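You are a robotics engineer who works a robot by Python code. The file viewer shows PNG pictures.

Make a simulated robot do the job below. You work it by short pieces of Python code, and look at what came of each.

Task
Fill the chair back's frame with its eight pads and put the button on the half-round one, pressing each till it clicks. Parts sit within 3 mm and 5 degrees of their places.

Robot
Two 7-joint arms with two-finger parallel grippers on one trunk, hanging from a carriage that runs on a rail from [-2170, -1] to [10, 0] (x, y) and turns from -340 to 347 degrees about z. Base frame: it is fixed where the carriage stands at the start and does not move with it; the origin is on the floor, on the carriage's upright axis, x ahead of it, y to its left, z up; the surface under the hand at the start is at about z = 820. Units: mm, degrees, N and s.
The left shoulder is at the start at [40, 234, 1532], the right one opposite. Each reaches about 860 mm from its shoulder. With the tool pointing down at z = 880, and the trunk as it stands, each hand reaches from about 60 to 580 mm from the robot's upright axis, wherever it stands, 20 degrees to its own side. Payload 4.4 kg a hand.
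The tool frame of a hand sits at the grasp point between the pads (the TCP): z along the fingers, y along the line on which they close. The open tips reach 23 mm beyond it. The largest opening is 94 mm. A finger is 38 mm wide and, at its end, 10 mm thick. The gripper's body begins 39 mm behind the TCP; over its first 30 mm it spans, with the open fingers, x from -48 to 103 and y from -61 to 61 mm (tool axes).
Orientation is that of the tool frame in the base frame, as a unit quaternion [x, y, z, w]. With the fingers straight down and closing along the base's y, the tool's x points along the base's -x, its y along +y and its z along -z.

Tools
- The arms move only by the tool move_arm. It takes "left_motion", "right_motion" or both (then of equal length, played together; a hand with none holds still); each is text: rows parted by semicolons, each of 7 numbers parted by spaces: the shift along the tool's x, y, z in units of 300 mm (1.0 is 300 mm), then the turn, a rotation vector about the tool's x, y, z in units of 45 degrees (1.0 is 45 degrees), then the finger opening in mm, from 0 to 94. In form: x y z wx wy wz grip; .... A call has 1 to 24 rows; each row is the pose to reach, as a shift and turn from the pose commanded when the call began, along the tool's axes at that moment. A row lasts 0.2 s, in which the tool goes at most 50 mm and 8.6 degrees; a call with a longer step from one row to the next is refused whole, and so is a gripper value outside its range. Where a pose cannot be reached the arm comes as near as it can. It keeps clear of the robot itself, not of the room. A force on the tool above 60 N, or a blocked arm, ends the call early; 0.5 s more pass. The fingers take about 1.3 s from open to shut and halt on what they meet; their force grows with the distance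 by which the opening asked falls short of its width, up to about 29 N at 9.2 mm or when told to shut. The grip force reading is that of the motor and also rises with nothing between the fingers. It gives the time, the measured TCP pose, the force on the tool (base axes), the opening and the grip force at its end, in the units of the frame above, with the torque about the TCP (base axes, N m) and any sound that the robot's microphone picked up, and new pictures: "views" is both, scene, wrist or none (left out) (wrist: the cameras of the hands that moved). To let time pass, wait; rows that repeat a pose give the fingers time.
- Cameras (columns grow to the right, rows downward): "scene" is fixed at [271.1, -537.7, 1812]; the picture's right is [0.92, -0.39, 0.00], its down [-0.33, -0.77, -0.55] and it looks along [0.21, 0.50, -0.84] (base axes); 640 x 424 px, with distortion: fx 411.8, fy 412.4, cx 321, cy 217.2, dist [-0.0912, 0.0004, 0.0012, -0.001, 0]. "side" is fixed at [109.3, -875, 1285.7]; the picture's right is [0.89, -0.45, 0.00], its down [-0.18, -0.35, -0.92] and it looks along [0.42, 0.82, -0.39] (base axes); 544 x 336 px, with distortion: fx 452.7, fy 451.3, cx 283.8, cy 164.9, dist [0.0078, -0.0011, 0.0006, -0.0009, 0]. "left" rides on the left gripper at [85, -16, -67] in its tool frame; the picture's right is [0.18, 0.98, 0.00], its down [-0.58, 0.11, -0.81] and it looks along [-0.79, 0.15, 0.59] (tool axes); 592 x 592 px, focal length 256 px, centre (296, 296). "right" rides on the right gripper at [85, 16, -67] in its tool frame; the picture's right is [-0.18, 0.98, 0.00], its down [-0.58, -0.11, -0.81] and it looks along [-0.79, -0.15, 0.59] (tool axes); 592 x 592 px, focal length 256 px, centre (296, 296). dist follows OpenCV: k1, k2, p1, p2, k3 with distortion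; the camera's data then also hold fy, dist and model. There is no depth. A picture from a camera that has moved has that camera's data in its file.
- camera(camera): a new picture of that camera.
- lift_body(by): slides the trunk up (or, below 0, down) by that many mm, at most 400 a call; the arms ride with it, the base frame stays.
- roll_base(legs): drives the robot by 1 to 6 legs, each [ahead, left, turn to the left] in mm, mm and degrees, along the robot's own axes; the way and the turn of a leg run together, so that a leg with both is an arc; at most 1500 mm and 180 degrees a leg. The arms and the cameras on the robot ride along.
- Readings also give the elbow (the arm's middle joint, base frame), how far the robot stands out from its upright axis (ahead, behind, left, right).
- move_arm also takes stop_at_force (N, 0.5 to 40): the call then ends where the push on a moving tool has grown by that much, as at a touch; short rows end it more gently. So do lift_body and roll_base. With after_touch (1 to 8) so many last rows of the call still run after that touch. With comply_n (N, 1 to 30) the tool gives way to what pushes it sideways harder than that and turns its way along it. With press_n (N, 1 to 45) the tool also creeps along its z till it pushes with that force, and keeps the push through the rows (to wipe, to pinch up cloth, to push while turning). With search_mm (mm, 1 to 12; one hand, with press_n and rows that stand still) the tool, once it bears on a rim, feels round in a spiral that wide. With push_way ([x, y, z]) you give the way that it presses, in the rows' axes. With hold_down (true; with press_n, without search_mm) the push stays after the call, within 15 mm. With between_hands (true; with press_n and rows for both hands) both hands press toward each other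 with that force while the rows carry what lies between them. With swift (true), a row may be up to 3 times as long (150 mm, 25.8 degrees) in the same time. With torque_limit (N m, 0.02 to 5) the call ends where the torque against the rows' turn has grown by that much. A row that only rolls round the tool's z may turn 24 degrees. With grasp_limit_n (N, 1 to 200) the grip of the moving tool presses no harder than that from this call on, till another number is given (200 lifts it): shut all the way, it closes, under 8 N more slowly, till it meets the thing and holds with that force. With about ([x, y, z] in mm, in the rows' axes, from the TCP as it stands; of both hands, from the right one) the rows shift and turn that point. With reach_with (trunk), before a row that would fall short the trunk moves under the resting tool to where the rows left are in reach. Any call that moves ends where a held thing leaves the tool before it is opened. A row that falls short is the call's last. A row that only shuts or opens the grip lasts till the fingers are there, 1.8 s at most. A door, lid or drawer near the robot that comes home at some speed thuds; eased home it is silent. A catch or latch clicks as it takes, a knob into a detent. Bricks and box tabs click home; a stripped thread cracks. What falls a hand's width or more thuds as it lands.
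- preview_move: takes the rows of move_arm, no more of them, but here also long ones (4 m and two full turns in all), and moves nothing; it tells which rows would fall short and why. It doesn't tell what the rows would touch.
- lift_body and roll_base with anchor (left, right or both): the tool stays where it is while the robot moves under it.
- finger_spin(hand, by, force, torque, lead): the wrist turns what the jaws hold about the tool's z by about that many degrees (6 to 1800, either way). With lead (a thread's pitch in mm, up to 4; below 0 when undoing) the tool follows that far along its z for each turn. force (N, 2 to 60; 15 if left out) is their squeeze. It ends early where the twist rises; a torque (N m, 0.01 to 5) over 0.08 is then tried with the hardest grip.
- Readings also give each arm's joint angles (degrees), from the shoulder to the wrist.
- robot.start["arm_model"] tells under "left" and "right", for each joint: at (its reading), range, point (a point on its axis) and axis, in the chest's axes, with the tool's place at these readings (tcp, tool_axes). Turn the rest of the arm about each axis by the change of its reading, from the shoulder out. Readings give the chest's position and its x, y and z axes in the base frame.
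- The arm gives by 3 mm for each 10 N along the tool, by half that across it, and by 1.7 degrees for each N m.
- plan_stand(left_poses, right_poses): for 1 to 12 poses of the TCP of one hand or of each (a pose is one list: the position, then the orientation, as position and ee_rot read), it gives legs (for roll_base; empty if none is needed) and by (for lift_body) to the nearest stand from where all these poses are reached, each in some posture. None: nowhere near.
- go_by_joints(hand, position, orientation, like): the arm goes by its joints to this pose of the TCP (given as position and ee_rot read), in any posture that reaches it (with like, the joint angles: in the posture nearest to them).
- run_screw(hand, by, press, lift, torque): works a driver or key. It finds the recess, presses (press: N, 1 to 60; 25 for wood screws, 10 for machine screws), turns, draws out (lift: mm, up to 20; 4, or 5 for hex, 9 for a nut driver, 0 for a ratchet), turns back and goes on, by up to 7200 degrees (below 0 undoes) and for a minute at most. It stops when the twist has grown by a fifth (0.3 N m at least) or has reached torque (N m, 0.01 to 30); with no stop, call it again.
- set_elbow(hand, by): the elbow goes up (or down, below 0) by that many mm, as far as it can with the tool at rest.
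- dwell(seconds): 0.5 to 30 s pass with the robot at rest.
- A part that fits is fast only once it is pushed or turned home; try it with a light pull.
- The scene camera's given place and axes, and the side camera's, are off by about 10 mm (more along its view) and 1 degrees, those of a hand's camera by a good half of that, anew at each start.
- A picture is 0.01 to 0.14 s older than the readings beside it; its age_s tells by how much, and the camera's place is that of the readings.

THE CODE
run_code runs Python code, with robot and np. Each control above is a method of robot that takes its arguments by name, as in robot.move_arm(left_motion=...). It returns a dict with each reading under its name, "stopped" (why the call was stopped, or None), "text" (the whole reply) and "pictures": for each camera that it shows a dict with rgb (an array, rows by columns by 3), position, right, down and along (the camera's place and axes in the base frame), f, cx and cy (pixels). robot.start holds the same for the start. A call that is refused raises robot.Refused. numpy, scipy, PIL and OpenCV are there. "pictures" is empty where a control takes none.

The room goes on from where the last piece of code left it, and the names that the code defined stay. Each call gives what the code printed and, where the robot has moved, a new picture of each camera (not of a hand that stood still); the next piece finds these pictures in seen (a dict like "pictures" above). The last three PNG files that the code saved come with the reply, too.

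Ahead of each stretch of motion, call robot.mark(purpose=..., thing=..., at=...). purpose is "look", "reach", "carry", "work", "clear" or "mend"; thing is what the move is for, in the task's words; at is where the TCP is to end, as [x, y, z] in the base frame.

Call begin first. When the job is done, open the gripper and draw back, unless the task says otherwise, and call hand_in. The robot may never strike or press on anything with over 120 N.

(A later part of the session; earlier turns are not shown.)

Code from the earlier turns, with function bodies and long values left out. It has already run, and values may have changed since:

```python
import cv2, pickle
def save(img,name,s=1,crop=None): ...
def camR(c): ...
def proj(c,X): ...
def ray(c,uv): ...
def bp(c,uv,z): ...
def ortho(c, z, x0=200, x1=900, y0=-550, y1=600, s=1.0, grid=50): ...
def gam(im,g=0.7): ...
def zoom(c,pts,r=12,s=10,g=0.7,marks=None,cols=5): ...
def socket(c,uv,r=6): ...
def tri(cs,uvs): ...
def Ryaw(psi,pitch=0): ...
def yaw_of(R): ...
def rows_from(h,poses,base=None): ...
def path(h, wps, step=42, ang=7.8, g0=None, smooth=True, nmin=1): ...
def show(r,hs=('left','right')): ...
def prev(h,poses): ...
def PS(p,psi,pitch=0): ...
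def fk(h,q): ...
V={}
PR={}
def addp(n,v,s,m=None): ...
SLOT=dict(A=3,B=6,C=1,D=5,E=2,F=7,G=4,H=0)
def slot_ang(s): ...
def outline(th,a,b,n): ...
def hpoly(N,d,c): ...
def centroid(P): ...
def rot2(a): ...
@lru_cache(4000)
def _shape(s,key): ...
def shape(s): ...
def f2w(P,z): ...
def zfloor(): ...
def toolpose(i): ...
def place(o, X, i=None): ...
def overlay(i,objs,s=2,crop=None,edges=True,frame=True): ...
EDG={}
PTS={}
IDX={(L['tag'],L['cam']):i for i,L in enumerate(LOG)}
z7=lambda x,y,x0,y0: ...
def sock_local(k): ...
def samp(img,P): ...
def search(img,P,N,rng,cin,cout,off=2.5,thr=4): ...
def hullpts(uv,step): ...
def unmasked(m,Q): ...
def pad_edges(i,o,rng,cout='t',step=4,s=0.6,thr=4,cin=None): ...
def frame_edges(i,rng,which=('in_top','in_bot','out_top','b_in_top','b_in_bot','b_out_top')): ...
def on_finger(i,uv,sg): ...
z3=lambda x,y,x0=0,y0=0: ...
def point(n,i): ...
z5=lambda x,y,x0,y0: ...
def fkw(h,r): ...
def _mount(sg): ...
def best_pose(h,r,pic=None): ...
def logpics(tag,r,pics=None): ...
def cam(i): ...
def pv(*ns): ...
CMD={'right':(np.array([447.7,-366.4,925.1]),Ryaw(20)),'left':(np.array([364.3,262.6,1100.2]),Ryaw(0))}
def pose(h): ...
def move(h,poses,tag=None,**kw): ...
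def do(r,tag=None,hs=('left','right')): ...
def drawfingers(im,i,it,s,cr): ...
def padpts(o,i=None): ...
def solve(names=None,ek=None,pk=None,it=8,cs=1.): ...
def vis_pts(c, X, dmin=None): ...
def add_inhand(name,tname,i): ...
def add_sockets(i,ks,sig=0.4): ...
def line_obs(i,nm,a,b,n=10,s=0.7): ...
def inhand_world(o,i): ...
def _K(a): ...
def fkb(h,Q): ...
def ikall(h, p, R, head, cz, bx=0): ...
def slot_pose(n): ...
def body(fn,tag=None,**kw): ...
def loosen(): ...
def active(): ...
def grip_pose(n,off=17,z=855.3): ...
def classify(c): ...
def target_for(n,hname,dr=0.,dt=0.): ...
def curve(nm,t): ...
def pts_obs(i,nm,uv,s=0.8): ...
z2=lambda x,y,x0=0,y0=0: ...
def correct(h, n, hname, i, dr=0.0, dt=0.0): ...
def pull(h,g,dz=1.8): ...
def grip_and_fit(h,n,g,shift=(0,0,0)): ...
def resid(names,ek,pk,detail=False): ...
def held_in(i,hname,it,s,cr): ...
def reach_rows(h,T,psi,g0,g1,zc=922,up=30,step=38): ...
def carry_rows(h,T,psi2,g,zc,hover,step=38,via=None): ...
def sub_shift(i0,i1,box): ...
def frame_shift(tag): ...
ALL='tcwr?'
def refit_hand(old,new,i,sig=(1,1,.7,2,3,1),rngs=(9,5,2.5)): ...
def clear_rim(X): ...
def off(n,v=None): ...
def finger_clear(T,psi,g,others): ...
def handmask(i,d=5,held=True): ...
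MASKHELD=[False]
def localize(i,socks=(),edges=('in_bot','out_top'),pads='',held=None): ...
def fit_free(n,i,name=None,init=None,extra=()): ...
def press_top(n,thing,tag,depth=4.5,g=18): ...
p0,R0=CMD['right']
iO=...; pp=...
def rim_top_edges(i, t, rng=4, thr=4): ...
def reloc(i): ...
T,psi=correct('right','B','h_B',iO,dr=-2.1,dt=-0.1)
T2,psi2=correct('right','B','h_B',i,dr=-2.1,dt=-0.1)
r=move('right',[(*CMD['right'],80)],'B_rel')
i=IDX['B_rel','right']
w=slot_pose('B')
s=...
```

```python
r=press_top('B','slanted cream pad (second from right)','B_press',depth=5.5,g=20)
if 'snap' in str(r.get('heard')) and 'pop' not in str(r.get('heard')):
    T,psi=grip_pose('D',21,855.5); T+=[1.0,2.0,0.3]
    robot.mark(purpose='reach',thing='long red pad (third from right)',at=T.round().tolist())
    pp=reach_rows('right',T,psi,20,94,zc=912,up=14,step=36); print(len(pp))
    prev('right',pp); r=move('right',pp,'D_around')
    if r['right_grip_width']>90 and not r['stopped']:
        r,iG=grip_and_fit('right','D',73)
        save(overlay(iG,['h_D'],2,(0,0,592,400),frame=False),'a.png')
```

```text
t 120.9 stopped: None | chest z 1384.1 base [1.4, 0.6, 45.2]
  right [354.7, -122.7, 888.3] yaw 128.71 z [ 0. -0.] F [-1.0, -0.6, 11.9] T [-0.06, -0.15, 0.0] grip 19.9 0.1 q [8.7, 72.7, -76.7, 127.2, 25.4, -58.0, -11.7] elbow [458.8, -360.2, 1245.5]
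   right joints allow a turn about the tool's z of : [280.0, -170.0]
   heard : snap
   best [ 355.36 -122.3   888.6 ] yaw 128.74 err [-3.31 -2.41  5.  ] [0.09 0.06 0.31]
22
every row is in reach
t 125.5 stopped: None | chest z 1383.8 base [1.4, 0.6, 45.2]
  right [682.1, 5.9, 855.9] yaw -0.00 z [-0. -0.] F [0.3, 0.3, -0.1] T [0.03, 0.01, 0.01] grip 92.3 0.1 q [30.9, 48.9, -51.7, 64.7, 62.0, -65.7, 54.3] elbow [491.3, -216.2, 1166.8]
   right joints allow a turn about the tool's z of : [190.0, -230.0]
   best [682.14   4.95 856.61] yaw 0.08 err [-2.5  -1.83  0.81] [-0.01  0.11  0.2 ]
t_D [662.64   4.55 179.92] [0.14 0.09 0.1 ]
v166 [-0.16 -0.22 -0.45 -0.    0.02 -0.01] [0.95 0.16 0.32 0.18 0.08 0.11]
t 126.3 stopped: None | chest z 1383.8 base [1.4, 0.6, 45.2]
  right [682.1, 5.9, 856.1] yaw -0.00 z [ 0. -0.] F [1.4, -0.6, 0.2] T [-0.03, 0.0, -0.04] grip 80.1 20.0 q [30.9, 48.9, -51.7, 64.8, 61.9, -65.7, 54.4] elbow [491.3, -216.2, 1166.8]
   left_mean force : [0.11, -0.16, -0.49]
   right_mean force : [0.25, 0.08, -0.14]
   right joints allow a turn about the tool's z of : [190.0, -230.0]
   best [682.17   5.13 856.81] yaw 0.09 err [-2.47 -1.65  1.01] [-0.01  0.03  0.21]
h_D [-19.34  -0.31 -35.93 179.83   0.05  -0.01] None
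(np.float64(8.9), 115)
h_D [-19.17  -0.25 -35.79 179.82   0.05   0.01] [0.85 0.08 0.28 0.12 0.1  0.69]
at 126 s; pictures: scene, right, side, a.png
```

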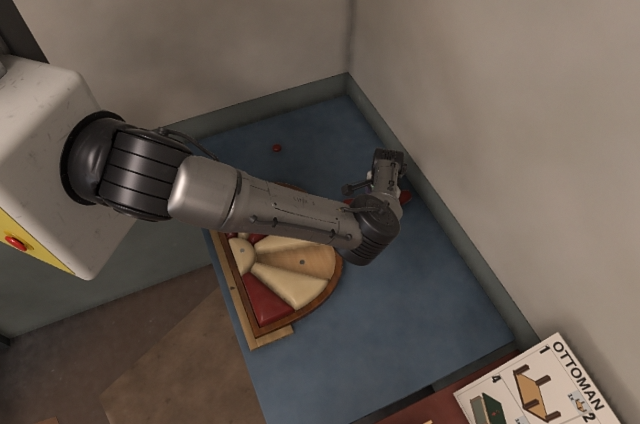

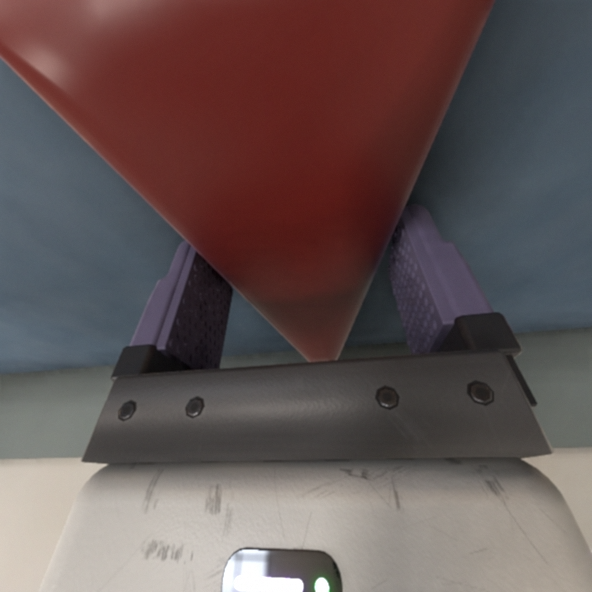

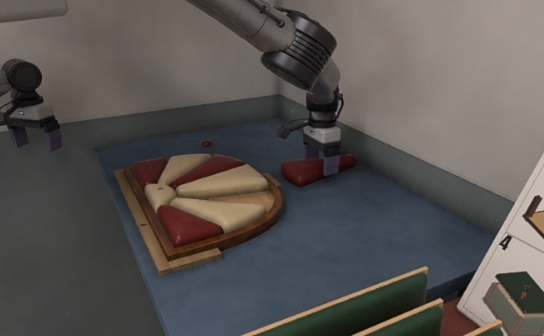

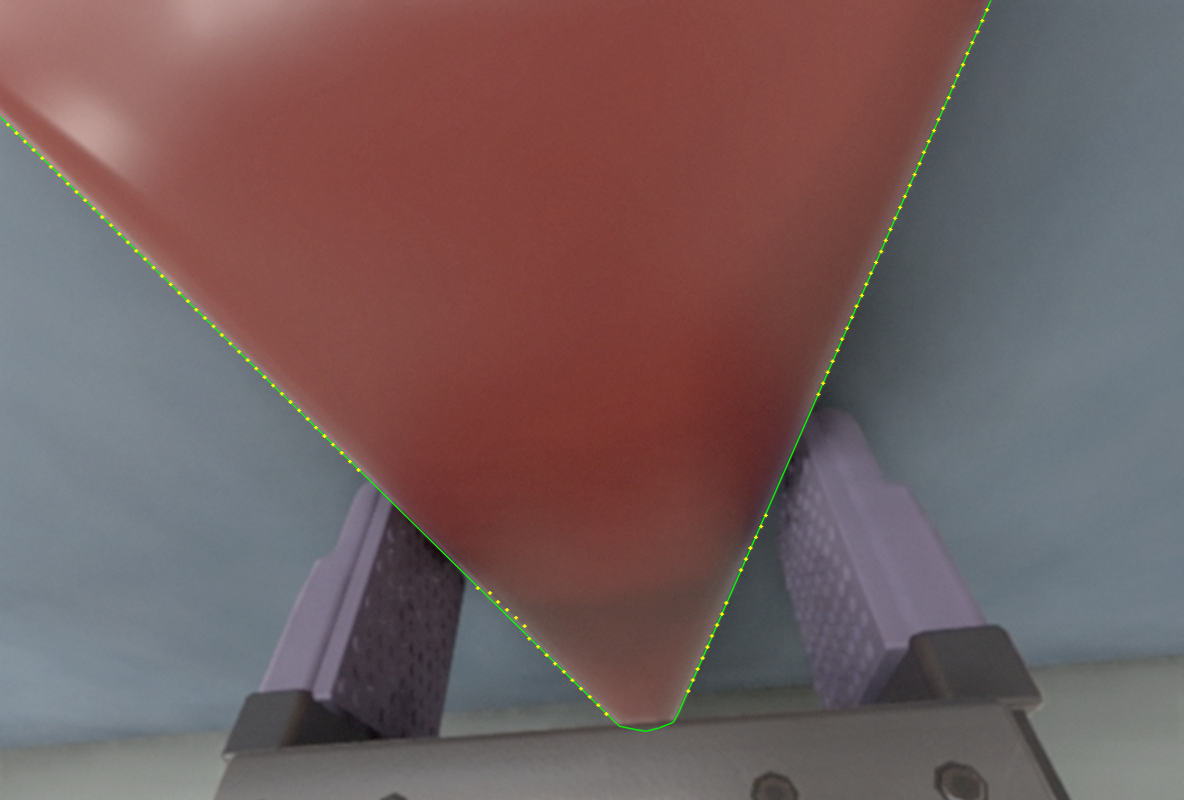

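```python
V['h_D'][0]=-18.8
T,psi2=target_for('D','h_D',dr=-1.9); print(T,psi2)
robot.mark(purpose='carry',thing='long red pad (third from right)',at=(T+[0,0,23]).round().tolist())
p0,R0=CMD['right']; T1=T+[2.2,2.8,-0.5]
pp=path('right',[(p0+[-3,0,32],3,73),(p0+[-25,-5,64],12,73),(np.r_[T1[:2]+[10,2],918],psi2-5,73),(T1+[0,0,42],psi2-.3,73)],step=38,ang=8.0,g0=73)+[(T1+[0,0,34],Ryaw(psi2-.3),73)]
print(len(pp)); prev('right',pp); r=move('right',pp,'D_over')
w=slot_pose('B'); V['f_B']=np.r_[w[:2]+rot2(w[2])@[-1.3,-.2],w[2]-.2]
iO=IDX['D_over','right']; localize(iO,[],(),'GB','h_D'); print(correct('right','D','h_D',iO))
save(overlay(iO,['h_D','f_B','f_G'],2,(0,0,592,420)),'b.png')
save(held_in(IDX['D_over','side'],'h_D',iO,8,(135,140,295,250)),'c.png')
```

```text
[399.45 -64.81 868.31] 154.46844377870286
21
every row is in reach
t 131.0 stopped: None | chest z 1383.7 base [1.4, 0.6, 45.2]
  right [399.0, -63.9, 901.8] yaw 154.23 z [-0.01  0.01] F [0.4, -0.5, -0.2] T [0.03, 0.01, 0.0] grip 80.1 16.7 q [21.7, 69.7, -78.5, 124.0, 37.6, -61.8, -43.3] elbow [480.6, -330.2, 1235.4]
   right joints allow a turn about the tool's z of : [310.0, -140.0]
   best [399.07 -64.23 902.31] yaw 154.22 err [-2.58 -2.23  0.5 ] [0.3  0.38 0.05]
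(np.float64(1.0), 52)
v172 [-0.09 -0.51 -0.35 -0.04  0.06 -0.02] [0.84 0.69 0.42 0.14 0.15 0.16]
pad off (radial, tangential) [-2.66 -0.2 ] height 33.5 yaw off -0.26 tilt [-0.56  0.05]
(array([404.1 , -63.05, 868.32]), np.float64(154.4297386715529))
at 131 s; pictures: scene, right, side, b.png, c.png
```

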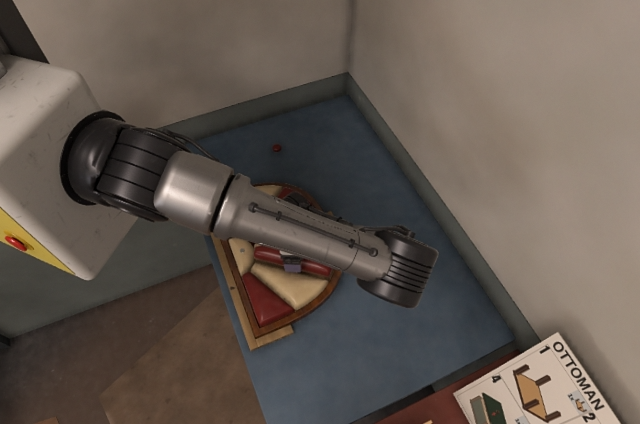

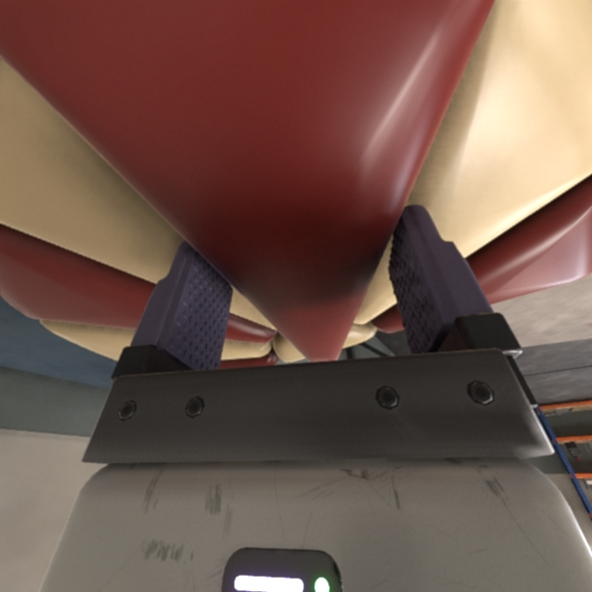

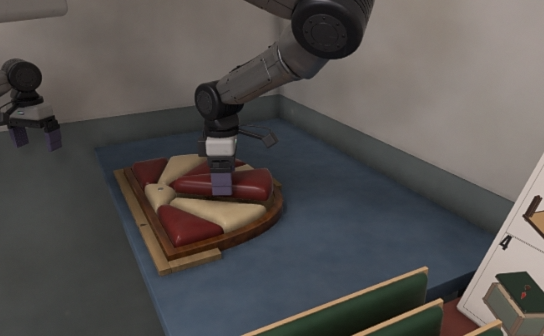

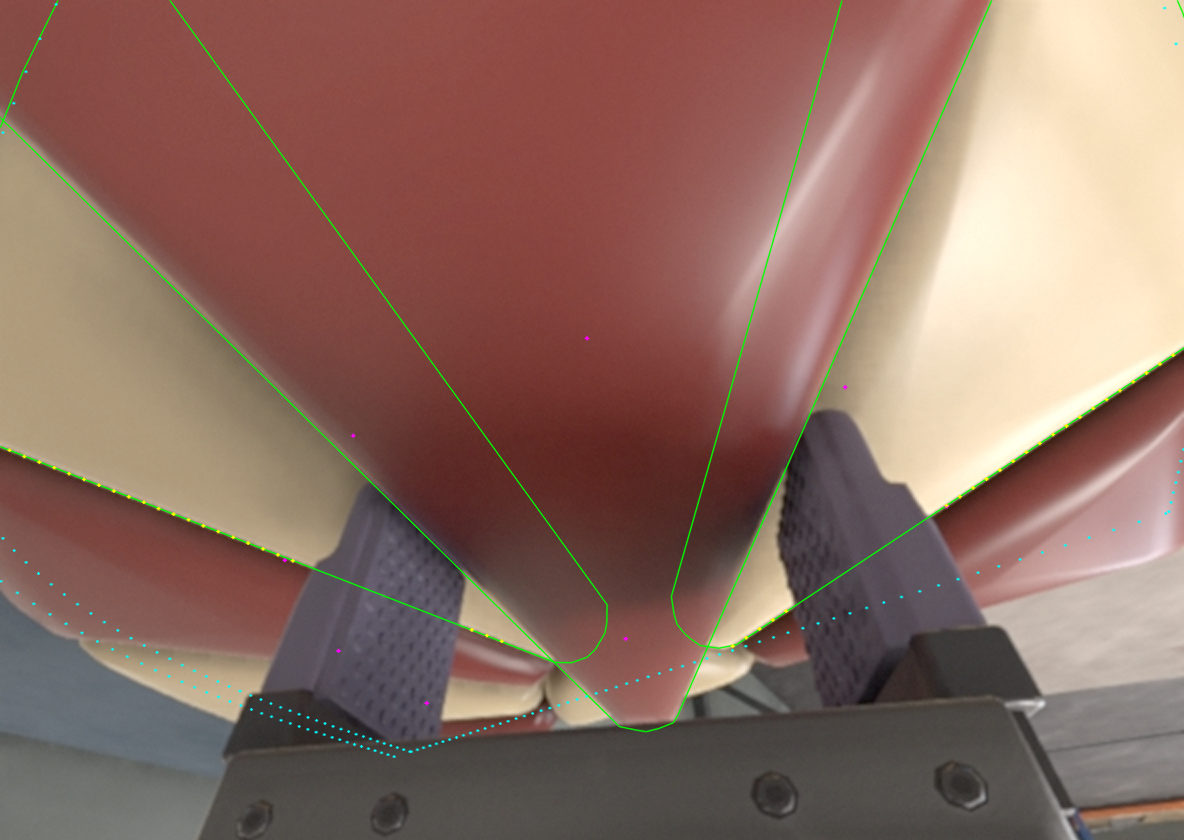

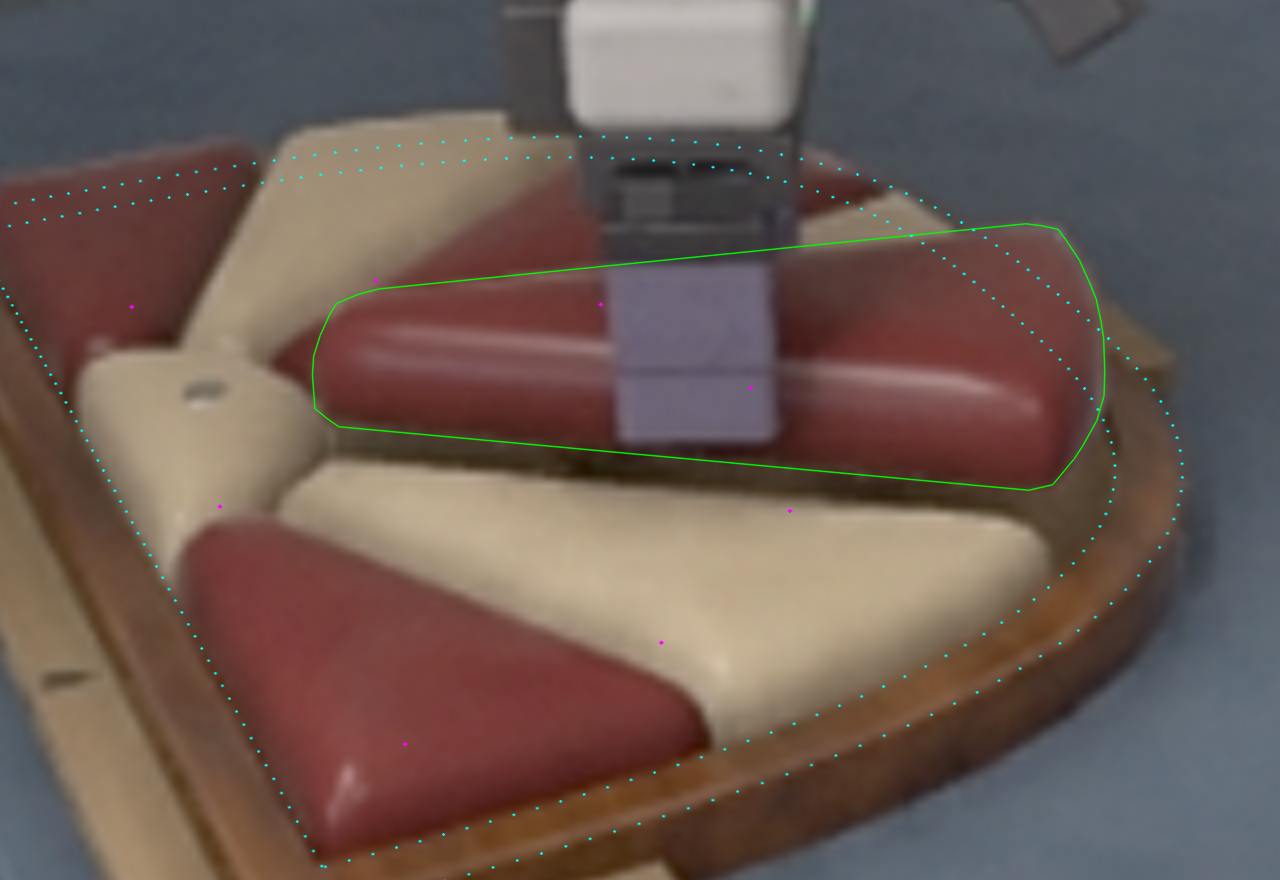

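```python
T,psi=correct('right','D','h_D',iO,dr=-2.4,dt=0.)
r=move('right',[(T+[0,0,dz],Ryaw(psi),73) for dz in(28,24,22)],'D_low')
i=IDX['D_low','right']; localize(i,[],(),'GB','h_D'); T2,psi2=correct('right','D','h_D',i,dr=-2.2,dt=0.)
if np.linalg.norm((T2-T)[:2])<1.2 and r['right_wrist_force'][2]<3:
    r=move('right',[(*CMD['right'],86)],'D_rel')
    i=IDX['D_rel','right']; w=slot_pose('D'); addp('f_D',np.r_[w[:2]+rot2(w[2])@[-1.5,0],w[2]],[2,2,1])
    save(overlay(i,['f_D'],2,(0,0,592,420),edges=False),'b.png'); save(overlay(IDX['D_rel','side'],['f_D'],8,(135,140,295,250)),'c.png')
```

```text
pad off (radial, tangential) [-2.66 -0.2 ] height 33.5 yaw off -0.26 tilt [-0.56  0.05]
t 131.8 stopped: None | chest z 1383.7 base [1.4, 0.6, 45.2]
  right [398.3, -65.8, 891.1] yaw 154.93 z [0. 0.] F [0.1, -0.4, -0.4] T [0.02, 0.0, -0.01] grip 80.1 17.8 q [21.1, 68.5, -78.9, 122.4, 36.3, -61.4, -43.6] elbow [480.9, -326.7, 1231.4]
   right joints allow a turn about the tool's z of : [310.0, -140.0]
   best [398.23 -65.5  891.41] yaw 154.83 err [-3.7  -3.49  1.09] [0.11 0.01 0.4 ]
(np.float64(1.3), 52)
v175 [ 0.36  0.09 -0.64 -0.01  0.02 -0.04] [0.85 0.68 0.39 0.14 0.14 0.16]
pad off (radial, tangential) [-2.45 -0.77] height 22.4 yaw off 0.32 tilt [-0.12  0.08]
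t 132.8 stopped: None | chest z 1383.7 base [1.4, 0.6, 45.2]
  right [400.0, -64.7, 890.8] yaw 154.93 z [0. 0.] F [-1.0, 0.8, 0.2] T [-0.03, 0.01, 0.02] grip 85.8 0.0 q [21.2, 68.4, -78.9, 122.3, 36.4, -61.5, -43.6] elbow [480.9, -326.7, 1231.4]
   left_mean force : [-0.04, 0.18, 0.09]
   right_mean force : [-0.2, 0.13, -0.24]
   right joints allow a turn about the tool's z of : [310.0, -140.0]
   best [399.06 -64.37 891.14] yaw 154.79 err [-2.88 -2.35  0.82] [ 0.06 -0.01  0.36]
at 133 s; pictures: scene, right, side, b.png, c.png
```

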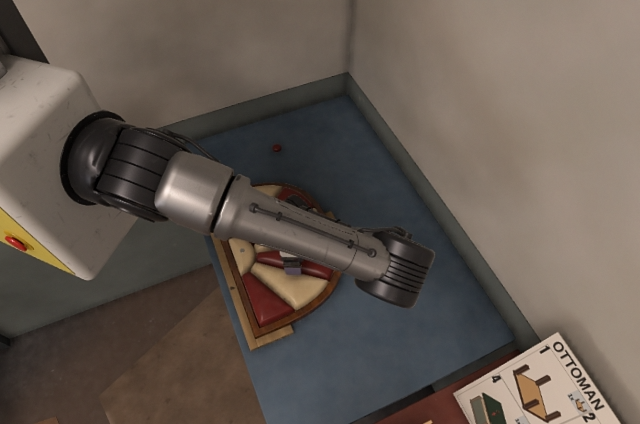

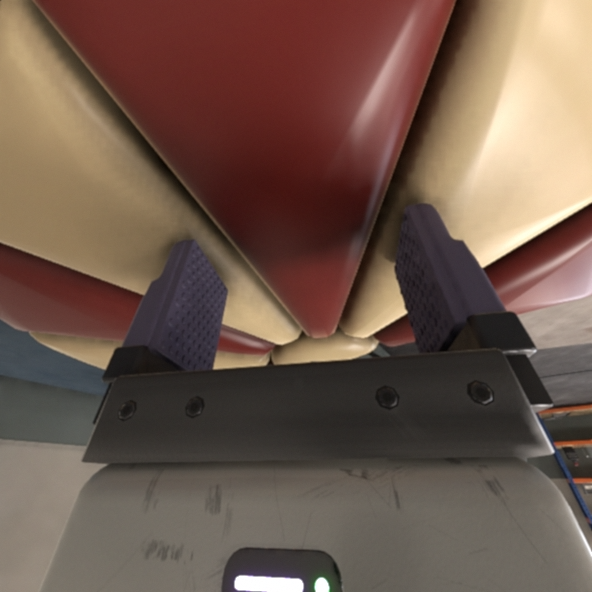

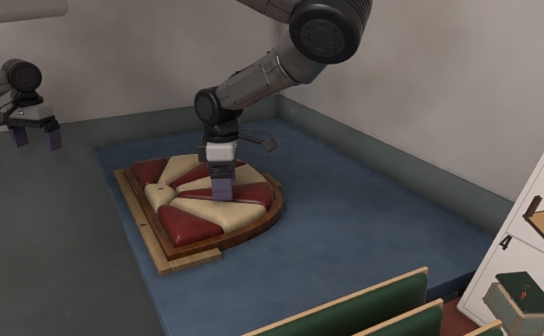

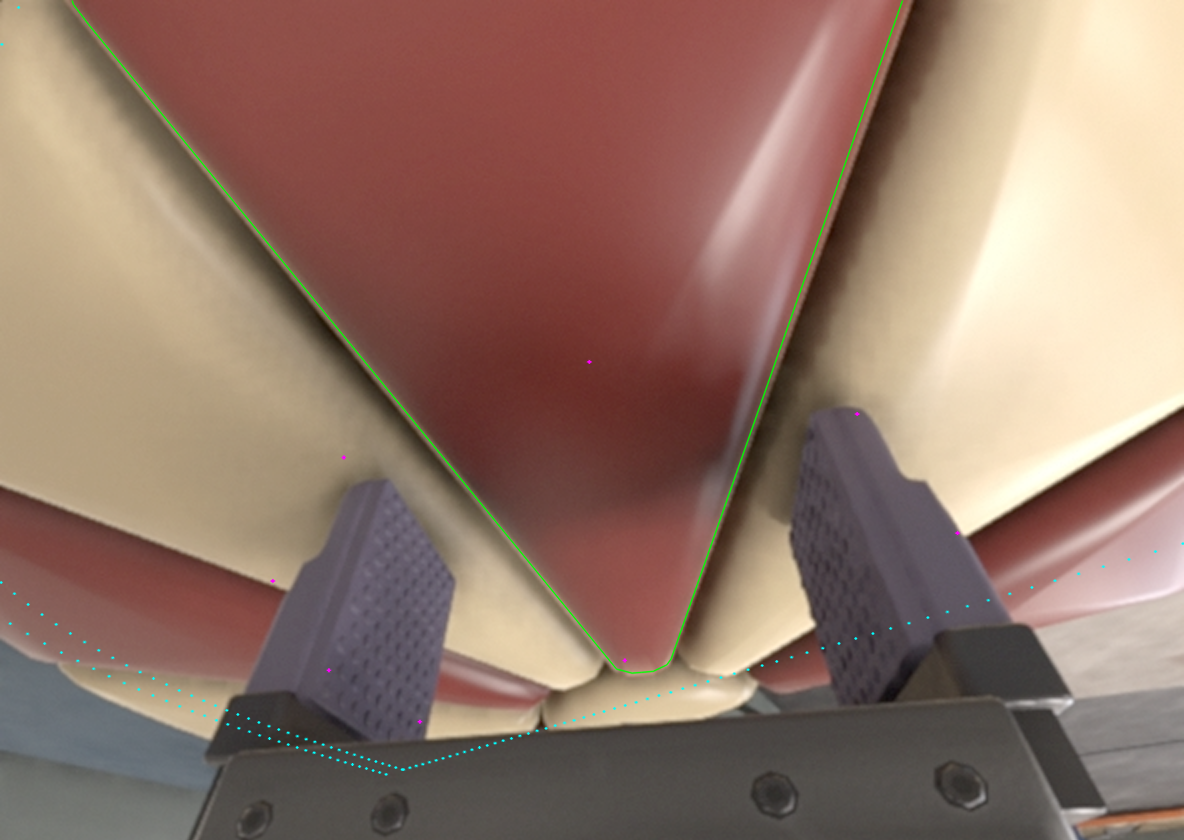

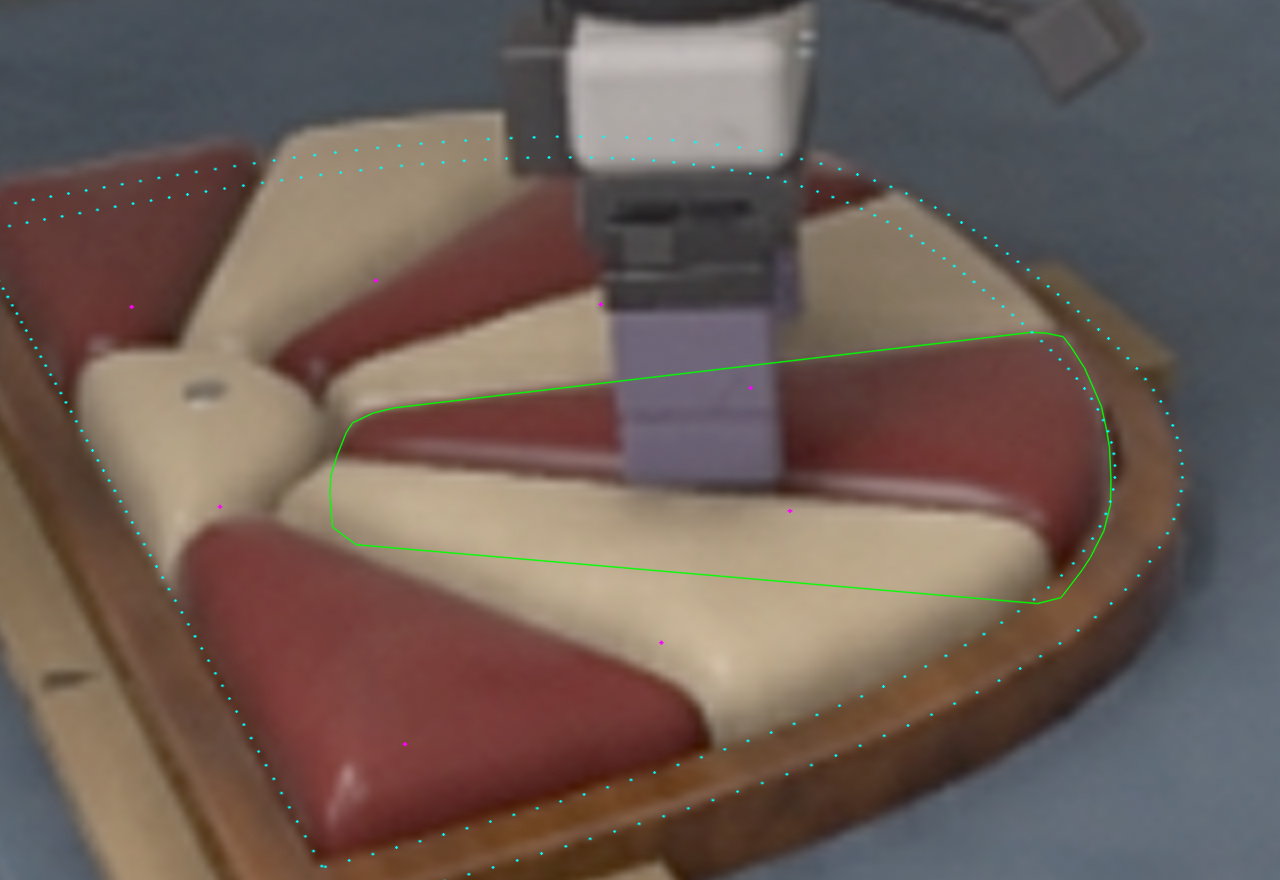

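```python
r=press_top('D','long red pad (third from right)','D_press',depth=5.5,g=22)
SLOT['K']='K'; addp('kH',11,4); KL=np.array([0,.15,.35,.55,.75,.9,1.]); addp('kr',[13,14,14,13,10.5,7,2],[3,3,3,3,3,3,3])
_shape0=shape
def shape(s):
    if s!='K': return _shape0(s)
    a=np.linspace(0,2*np.pi,32,endpoint=False); C=np.c_[np.cos(a),np.sin(a)]
    return np.vstack([np.c_[C*rr,np.full(32,l*V['kH'][0])] for l,rr in zip(KL,V['kr'])]),np.zeros(2),C*V['kr'].max()
addp('t_K',[493,335,0],[10,10,.01]); loosen()
KI=[2,3,4,IDX['A_slid','right'],IDX['lpark','left'],IDX['A_press','right'],IDX['B_low','right']]
for rng in(5,3,2):
    for i in KI: pad_edges(i,'t_K',rng*(2 if i==KI[3] else 1),step=5 if i==KI[3] else 2,thr=2.5)
    s=solve(['t_K','kH','kr']+[f'v{i}' for i in KI[3:6]],[k for k in EDG if k[1]=='t_K'],[],it=25,cs=rng/2)
print(s); pv('t_K','kH','kr')
tiles=[]
for i in KI[:6]:
    u,v=proj(cam(i),np.r_[V['t_K'][:2],826]).round().astype(int); h=60 if i==KI[3] else 20 if i!=3 and i!=4 else 12
    tiles.append(overlay(i,['t_K'],180//h,(u-h,v-h,u+h,v+h),edges=False,frame=False))
save(np.vstack([np.hstack(tiles[:3]),np.hstack(tiles[3:])]),'a.png')
```

```text
t 135.0 stopped: None | chest z 1384.0 base [1.3, 0.6, 45.2]
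  right [416.5, -73.2, 887.0] yaw 154.71 z [0. 0.] F [-1.6, -1.3, 12.7] T [-0.12, -0.14, -0.01] grip 21.3 0.1 q [21.4, 69.8, -78.6, 120.4, 38.1, -59.0, -46.1] elbow [481.4, -332.3, 1237.3]
   right joints allow a turn about the tool's z of : [310.0, -150.0]
   heard : snap
   best [415.65 -72.69 887.89] yaw 154.77 err [-2.23 -2.72  4.62] [ 0.09 -0.11  0.34]
(np.float64(60.1), 237)
t_K [492.93 335.47  -0.  ] [0.32 0.35 0.01]
kH [14.85] [0.56]
kr [13.23 14.52 14.   14.46 12.26  6.    1.63] [0.29 0.17 3.   0.16 0.38 3.   2.69]
at 135 s; pictures: scene, right, side, a.png
```

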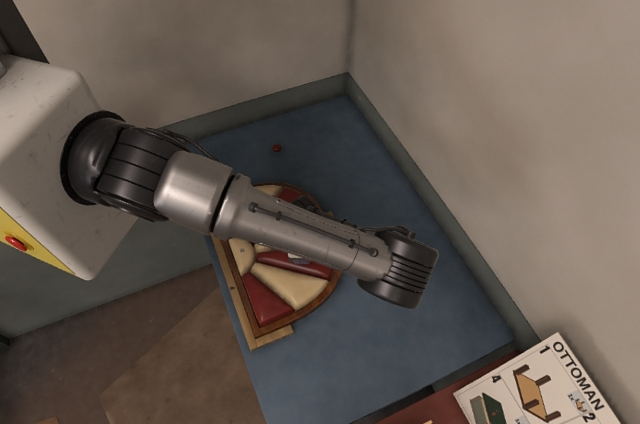

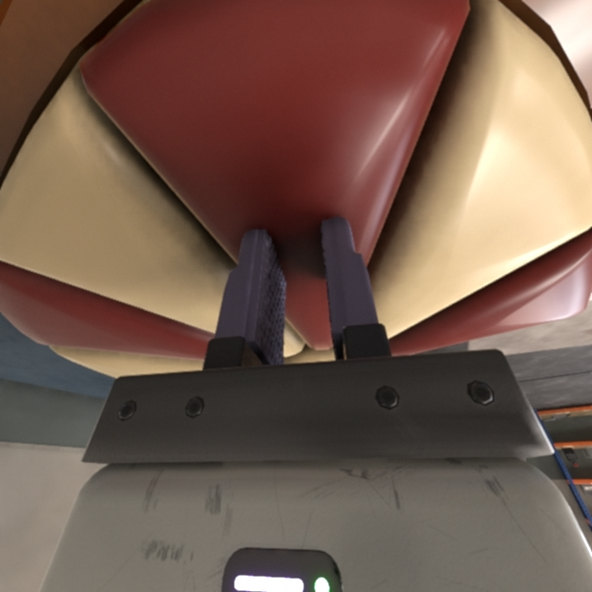

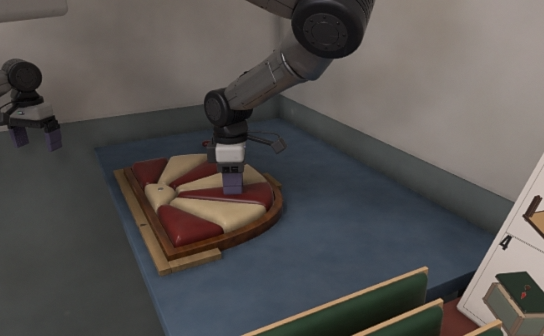

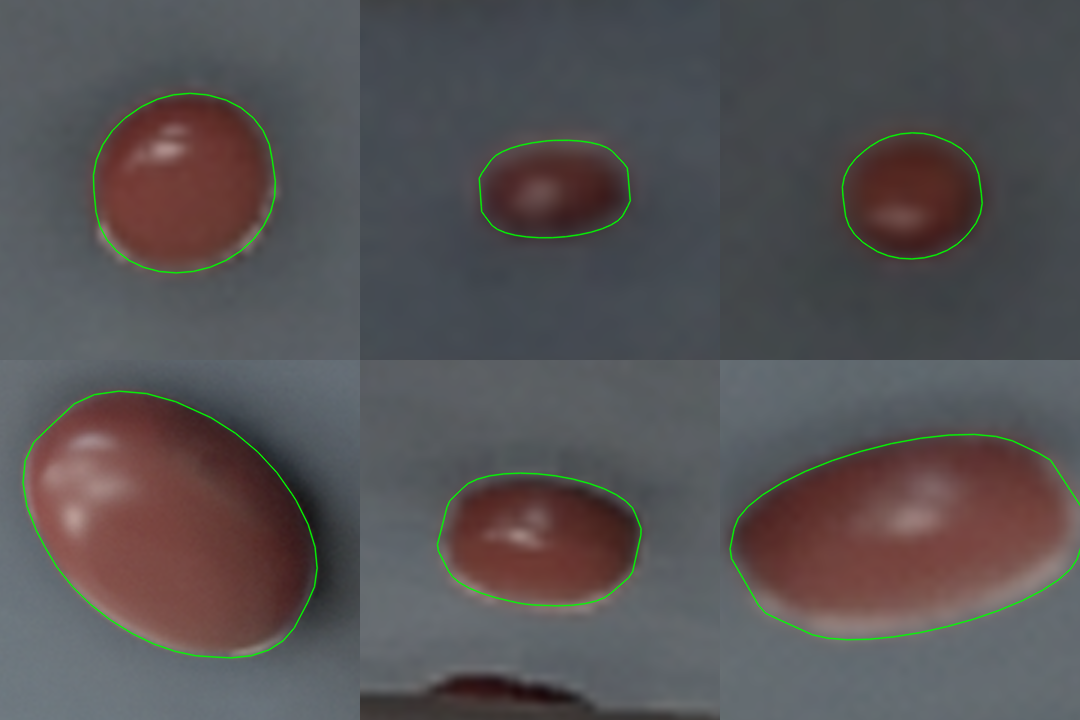

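```python
Tg=np.r_[V['t_K'][:2],846.5]; T=Tg+[1.6,2.0,0.8]; psi=95
robot.mark(purpose='reach',thing='button',at=Tg.round().tolist())
pp=reach_rows('right',T,psi,22,50,zc=912,up=14,step=38); print(len(pp))
prev('right',pp); r=move('right',pp,'K_around')
i=IDX['K_around','right']; loosen()
for rng in(10,3): pad_edges(i,'t_K',rng,step=4,thr=2); reloc(i)
print('button in hand axes',(np.r_[V['t_K'][:2],V['zt']]-toolpose(i)[0]))
save(overlay(i,['t_K'],4,(190,150,430,370),frame=False),'a.png')
```

```text
15
every row is in reach
t 138.5 stopped: None | chest z 1382.1 base [1.4, 0.6, 45.2]
  right [490.2, 335.4, 848.4] yaw 95.11 z [-0.  0.] F [0.1, -0.4, 0.2] T [-0.01, 0.0, 0.0] grip 50.2 0.0 q [46.3, 8.6, -63.9, 45.7, 47.3, -71.6, -16.0] elbow [414.4, 42.3, 1132.9]
   right joints allow a turn about the tool's z of : [220.0, -160.0]
   best [490.34 335.37 848.42] yaw 95.18 err [-4.2  -2.09  1.12] [0.07 0.21 0.18]
(np.float64(9.2), 50)
v184 [-0.45  0.13 -0.73 -0.    0.01 -0.  ] [0.14 0.36 0.38 0.18 0.18 0.18]
(np.float64(8.1), 46)
v184 [-0.46  0.04 -0.66 -0.    0.01 -0.  ] [0.14 0.37 0.39 0.18 0.18 0.18]
button in hand axes [  3.06   0.05 -27.3 ]
at 138 s; pictures: scene, right, side, a.png
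```

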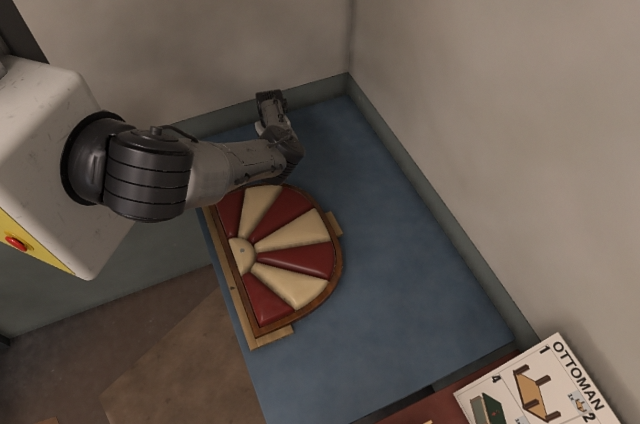

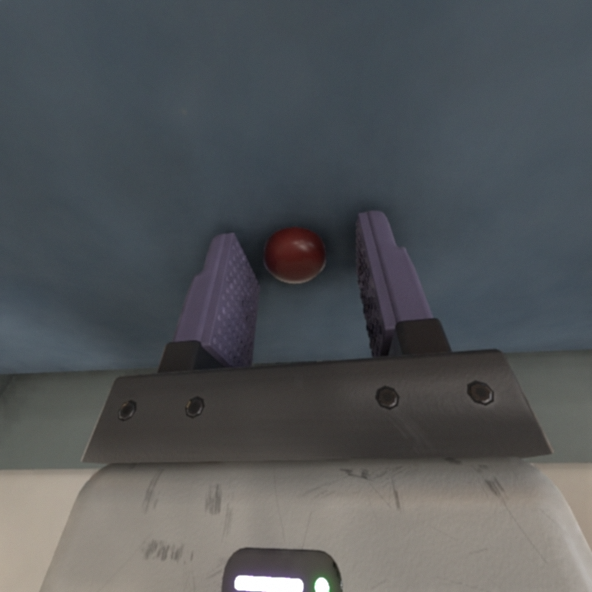

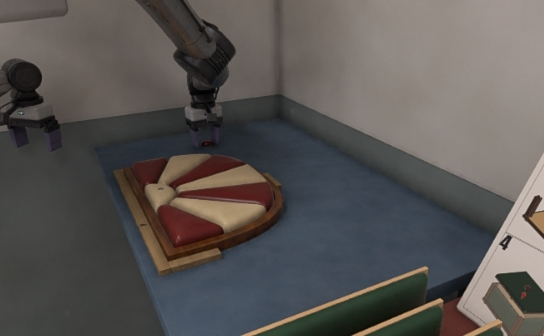

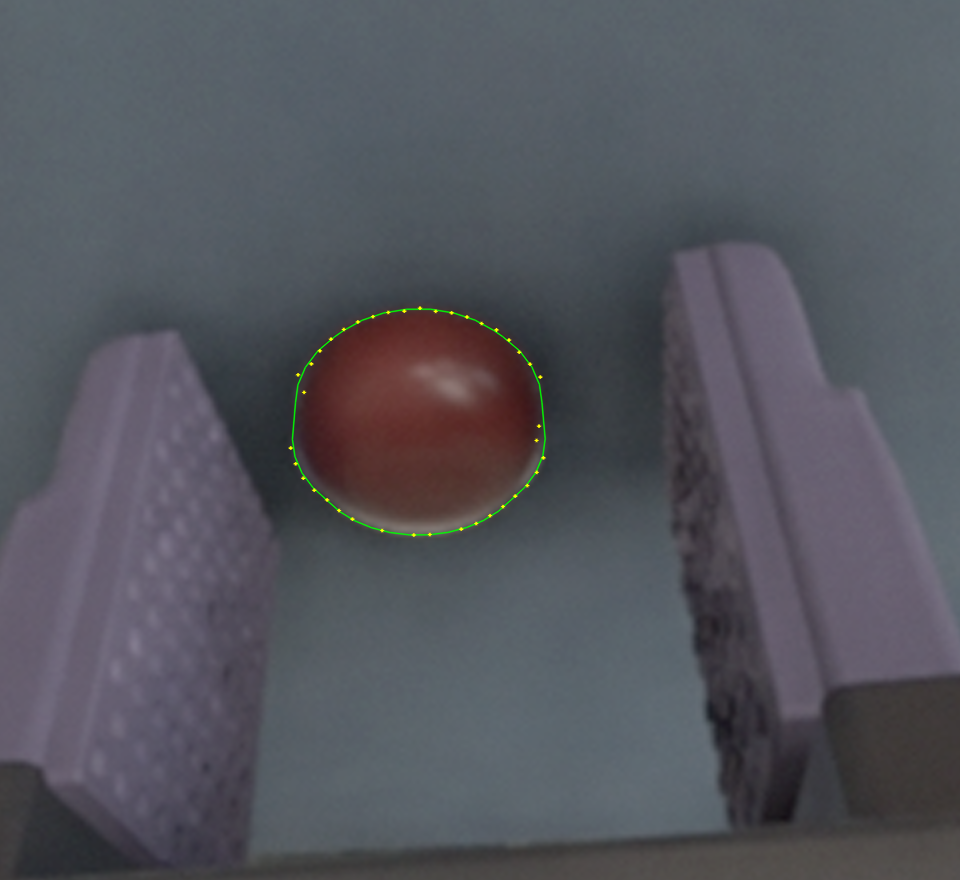

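```python
p0,R0=CMD['right']; p1=p0+[2.6,0,-1.7]
r=move('right',[(p1,R0,42),(p1,R0,22)],'K_grip')
iG=IDX['K_grip','right']; loosen(); V[f'v{iG}']=V[f'v{i}'].copy(); add_inhand('h_K','t_K',iG); PR['h_K'][1][:]=[1.,2,.4,.01,.3,.3]
for rng in(8,3): pad_edges(iG,'h_K',rng,step=3,thr=2); s=solve(['h_K'],[(iG,'h_K')],[],it=20,cs=rng/3)
print(s); pv('h_K'); save(overlay(iG,['h_K'],4,(190,150,430,370),frame=False),'a.png')
S=point('sH:f_H',0); print(S,point('s0',0))
if 25<r['right_grip_width']<31 and r['right_grip_force']>9:
    T=S-np.r_[rot2(psi)@V['h_K'][:2],V['h_K'][2]]
    robot.mark(purpose='carry',thing='button',at=T.round().tolist())
    pp=carry_rows('right',T+[2.2,2.2,-.5],psi,22,925,16)
    prev('right',pp); r=move('right',pp,'K_over')
    iO=IDX['K_over','right']; loosen(); print(inhand_world('h_K',iO)[0]-S)
    im=overlay(iO,['h_K','f_H'],4,None,frame=False); u=(proj(cam(iO),S)+.5)*4-.5; cv2.drawMarker(im,tuple(u.round().astype(int).tolist()),(255,0,255),0,12,1)
    save(im[300:1500,600:1800],'b.png')
```

```text
t 139.3 stopped: None | chest z 1382.1 base [1.4, 0.6, 45.2]
  right [492.4, 335.8, 846.3] yaw 95.11 z [-0.  0.] F [0.4, -0.4, 0.4] T [0.01, 0.02, -0.04] grip 27.9 17.5 q [46.5, 8.3, -63.8, 44.5, 47.5, -71.1, -16.7] elbow [410.9, 47.0, 1134.6]
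   right joints allow a turn about the tool's z of : [210.0, -160.0]
   best [492.04 336.   846.9 ] yaw 95.19 err [-5.09 -1.46  1.3 ] [0.1  0.22 0.2 ]
(np.float64(6.7), 36)
h_K [ -0.55   0.04 -25.65 -95.19  -0.24  -0.1 ] [0.3  0.18 0.33 0.01 0.3  0.3 ]
[280.56   5.44 866.99] [280.78   4.54 832.91]
every row is in reach
t 142.4 stopped: None | chest z 1383.4 base [1.4, 0.5, 45.2]
  right [279.6, 4.3, 908.2] yaw 95.11 z [-0.  0.] F [0.3, 0.0, 0.0] T [0.0, 0.01, 0.02] grip 27.9 16.6 q [12.7, 50.4, -73.1, 130.4, 25.7, -84.3, 25.6] elbow [434.8, -278.6, 1129.0]
   right joints allow a turn about the tool's z of : [220.0, -240.0]
   best [279.26   4.12 908.68] yaw 95.20 err [-3.49 -4.07  0.53] [0.1  0.21 0.2 ]
[-1.39 -1.82 16.03]
at 142 s; pictures: scene, right, side, a.png, b.png
```

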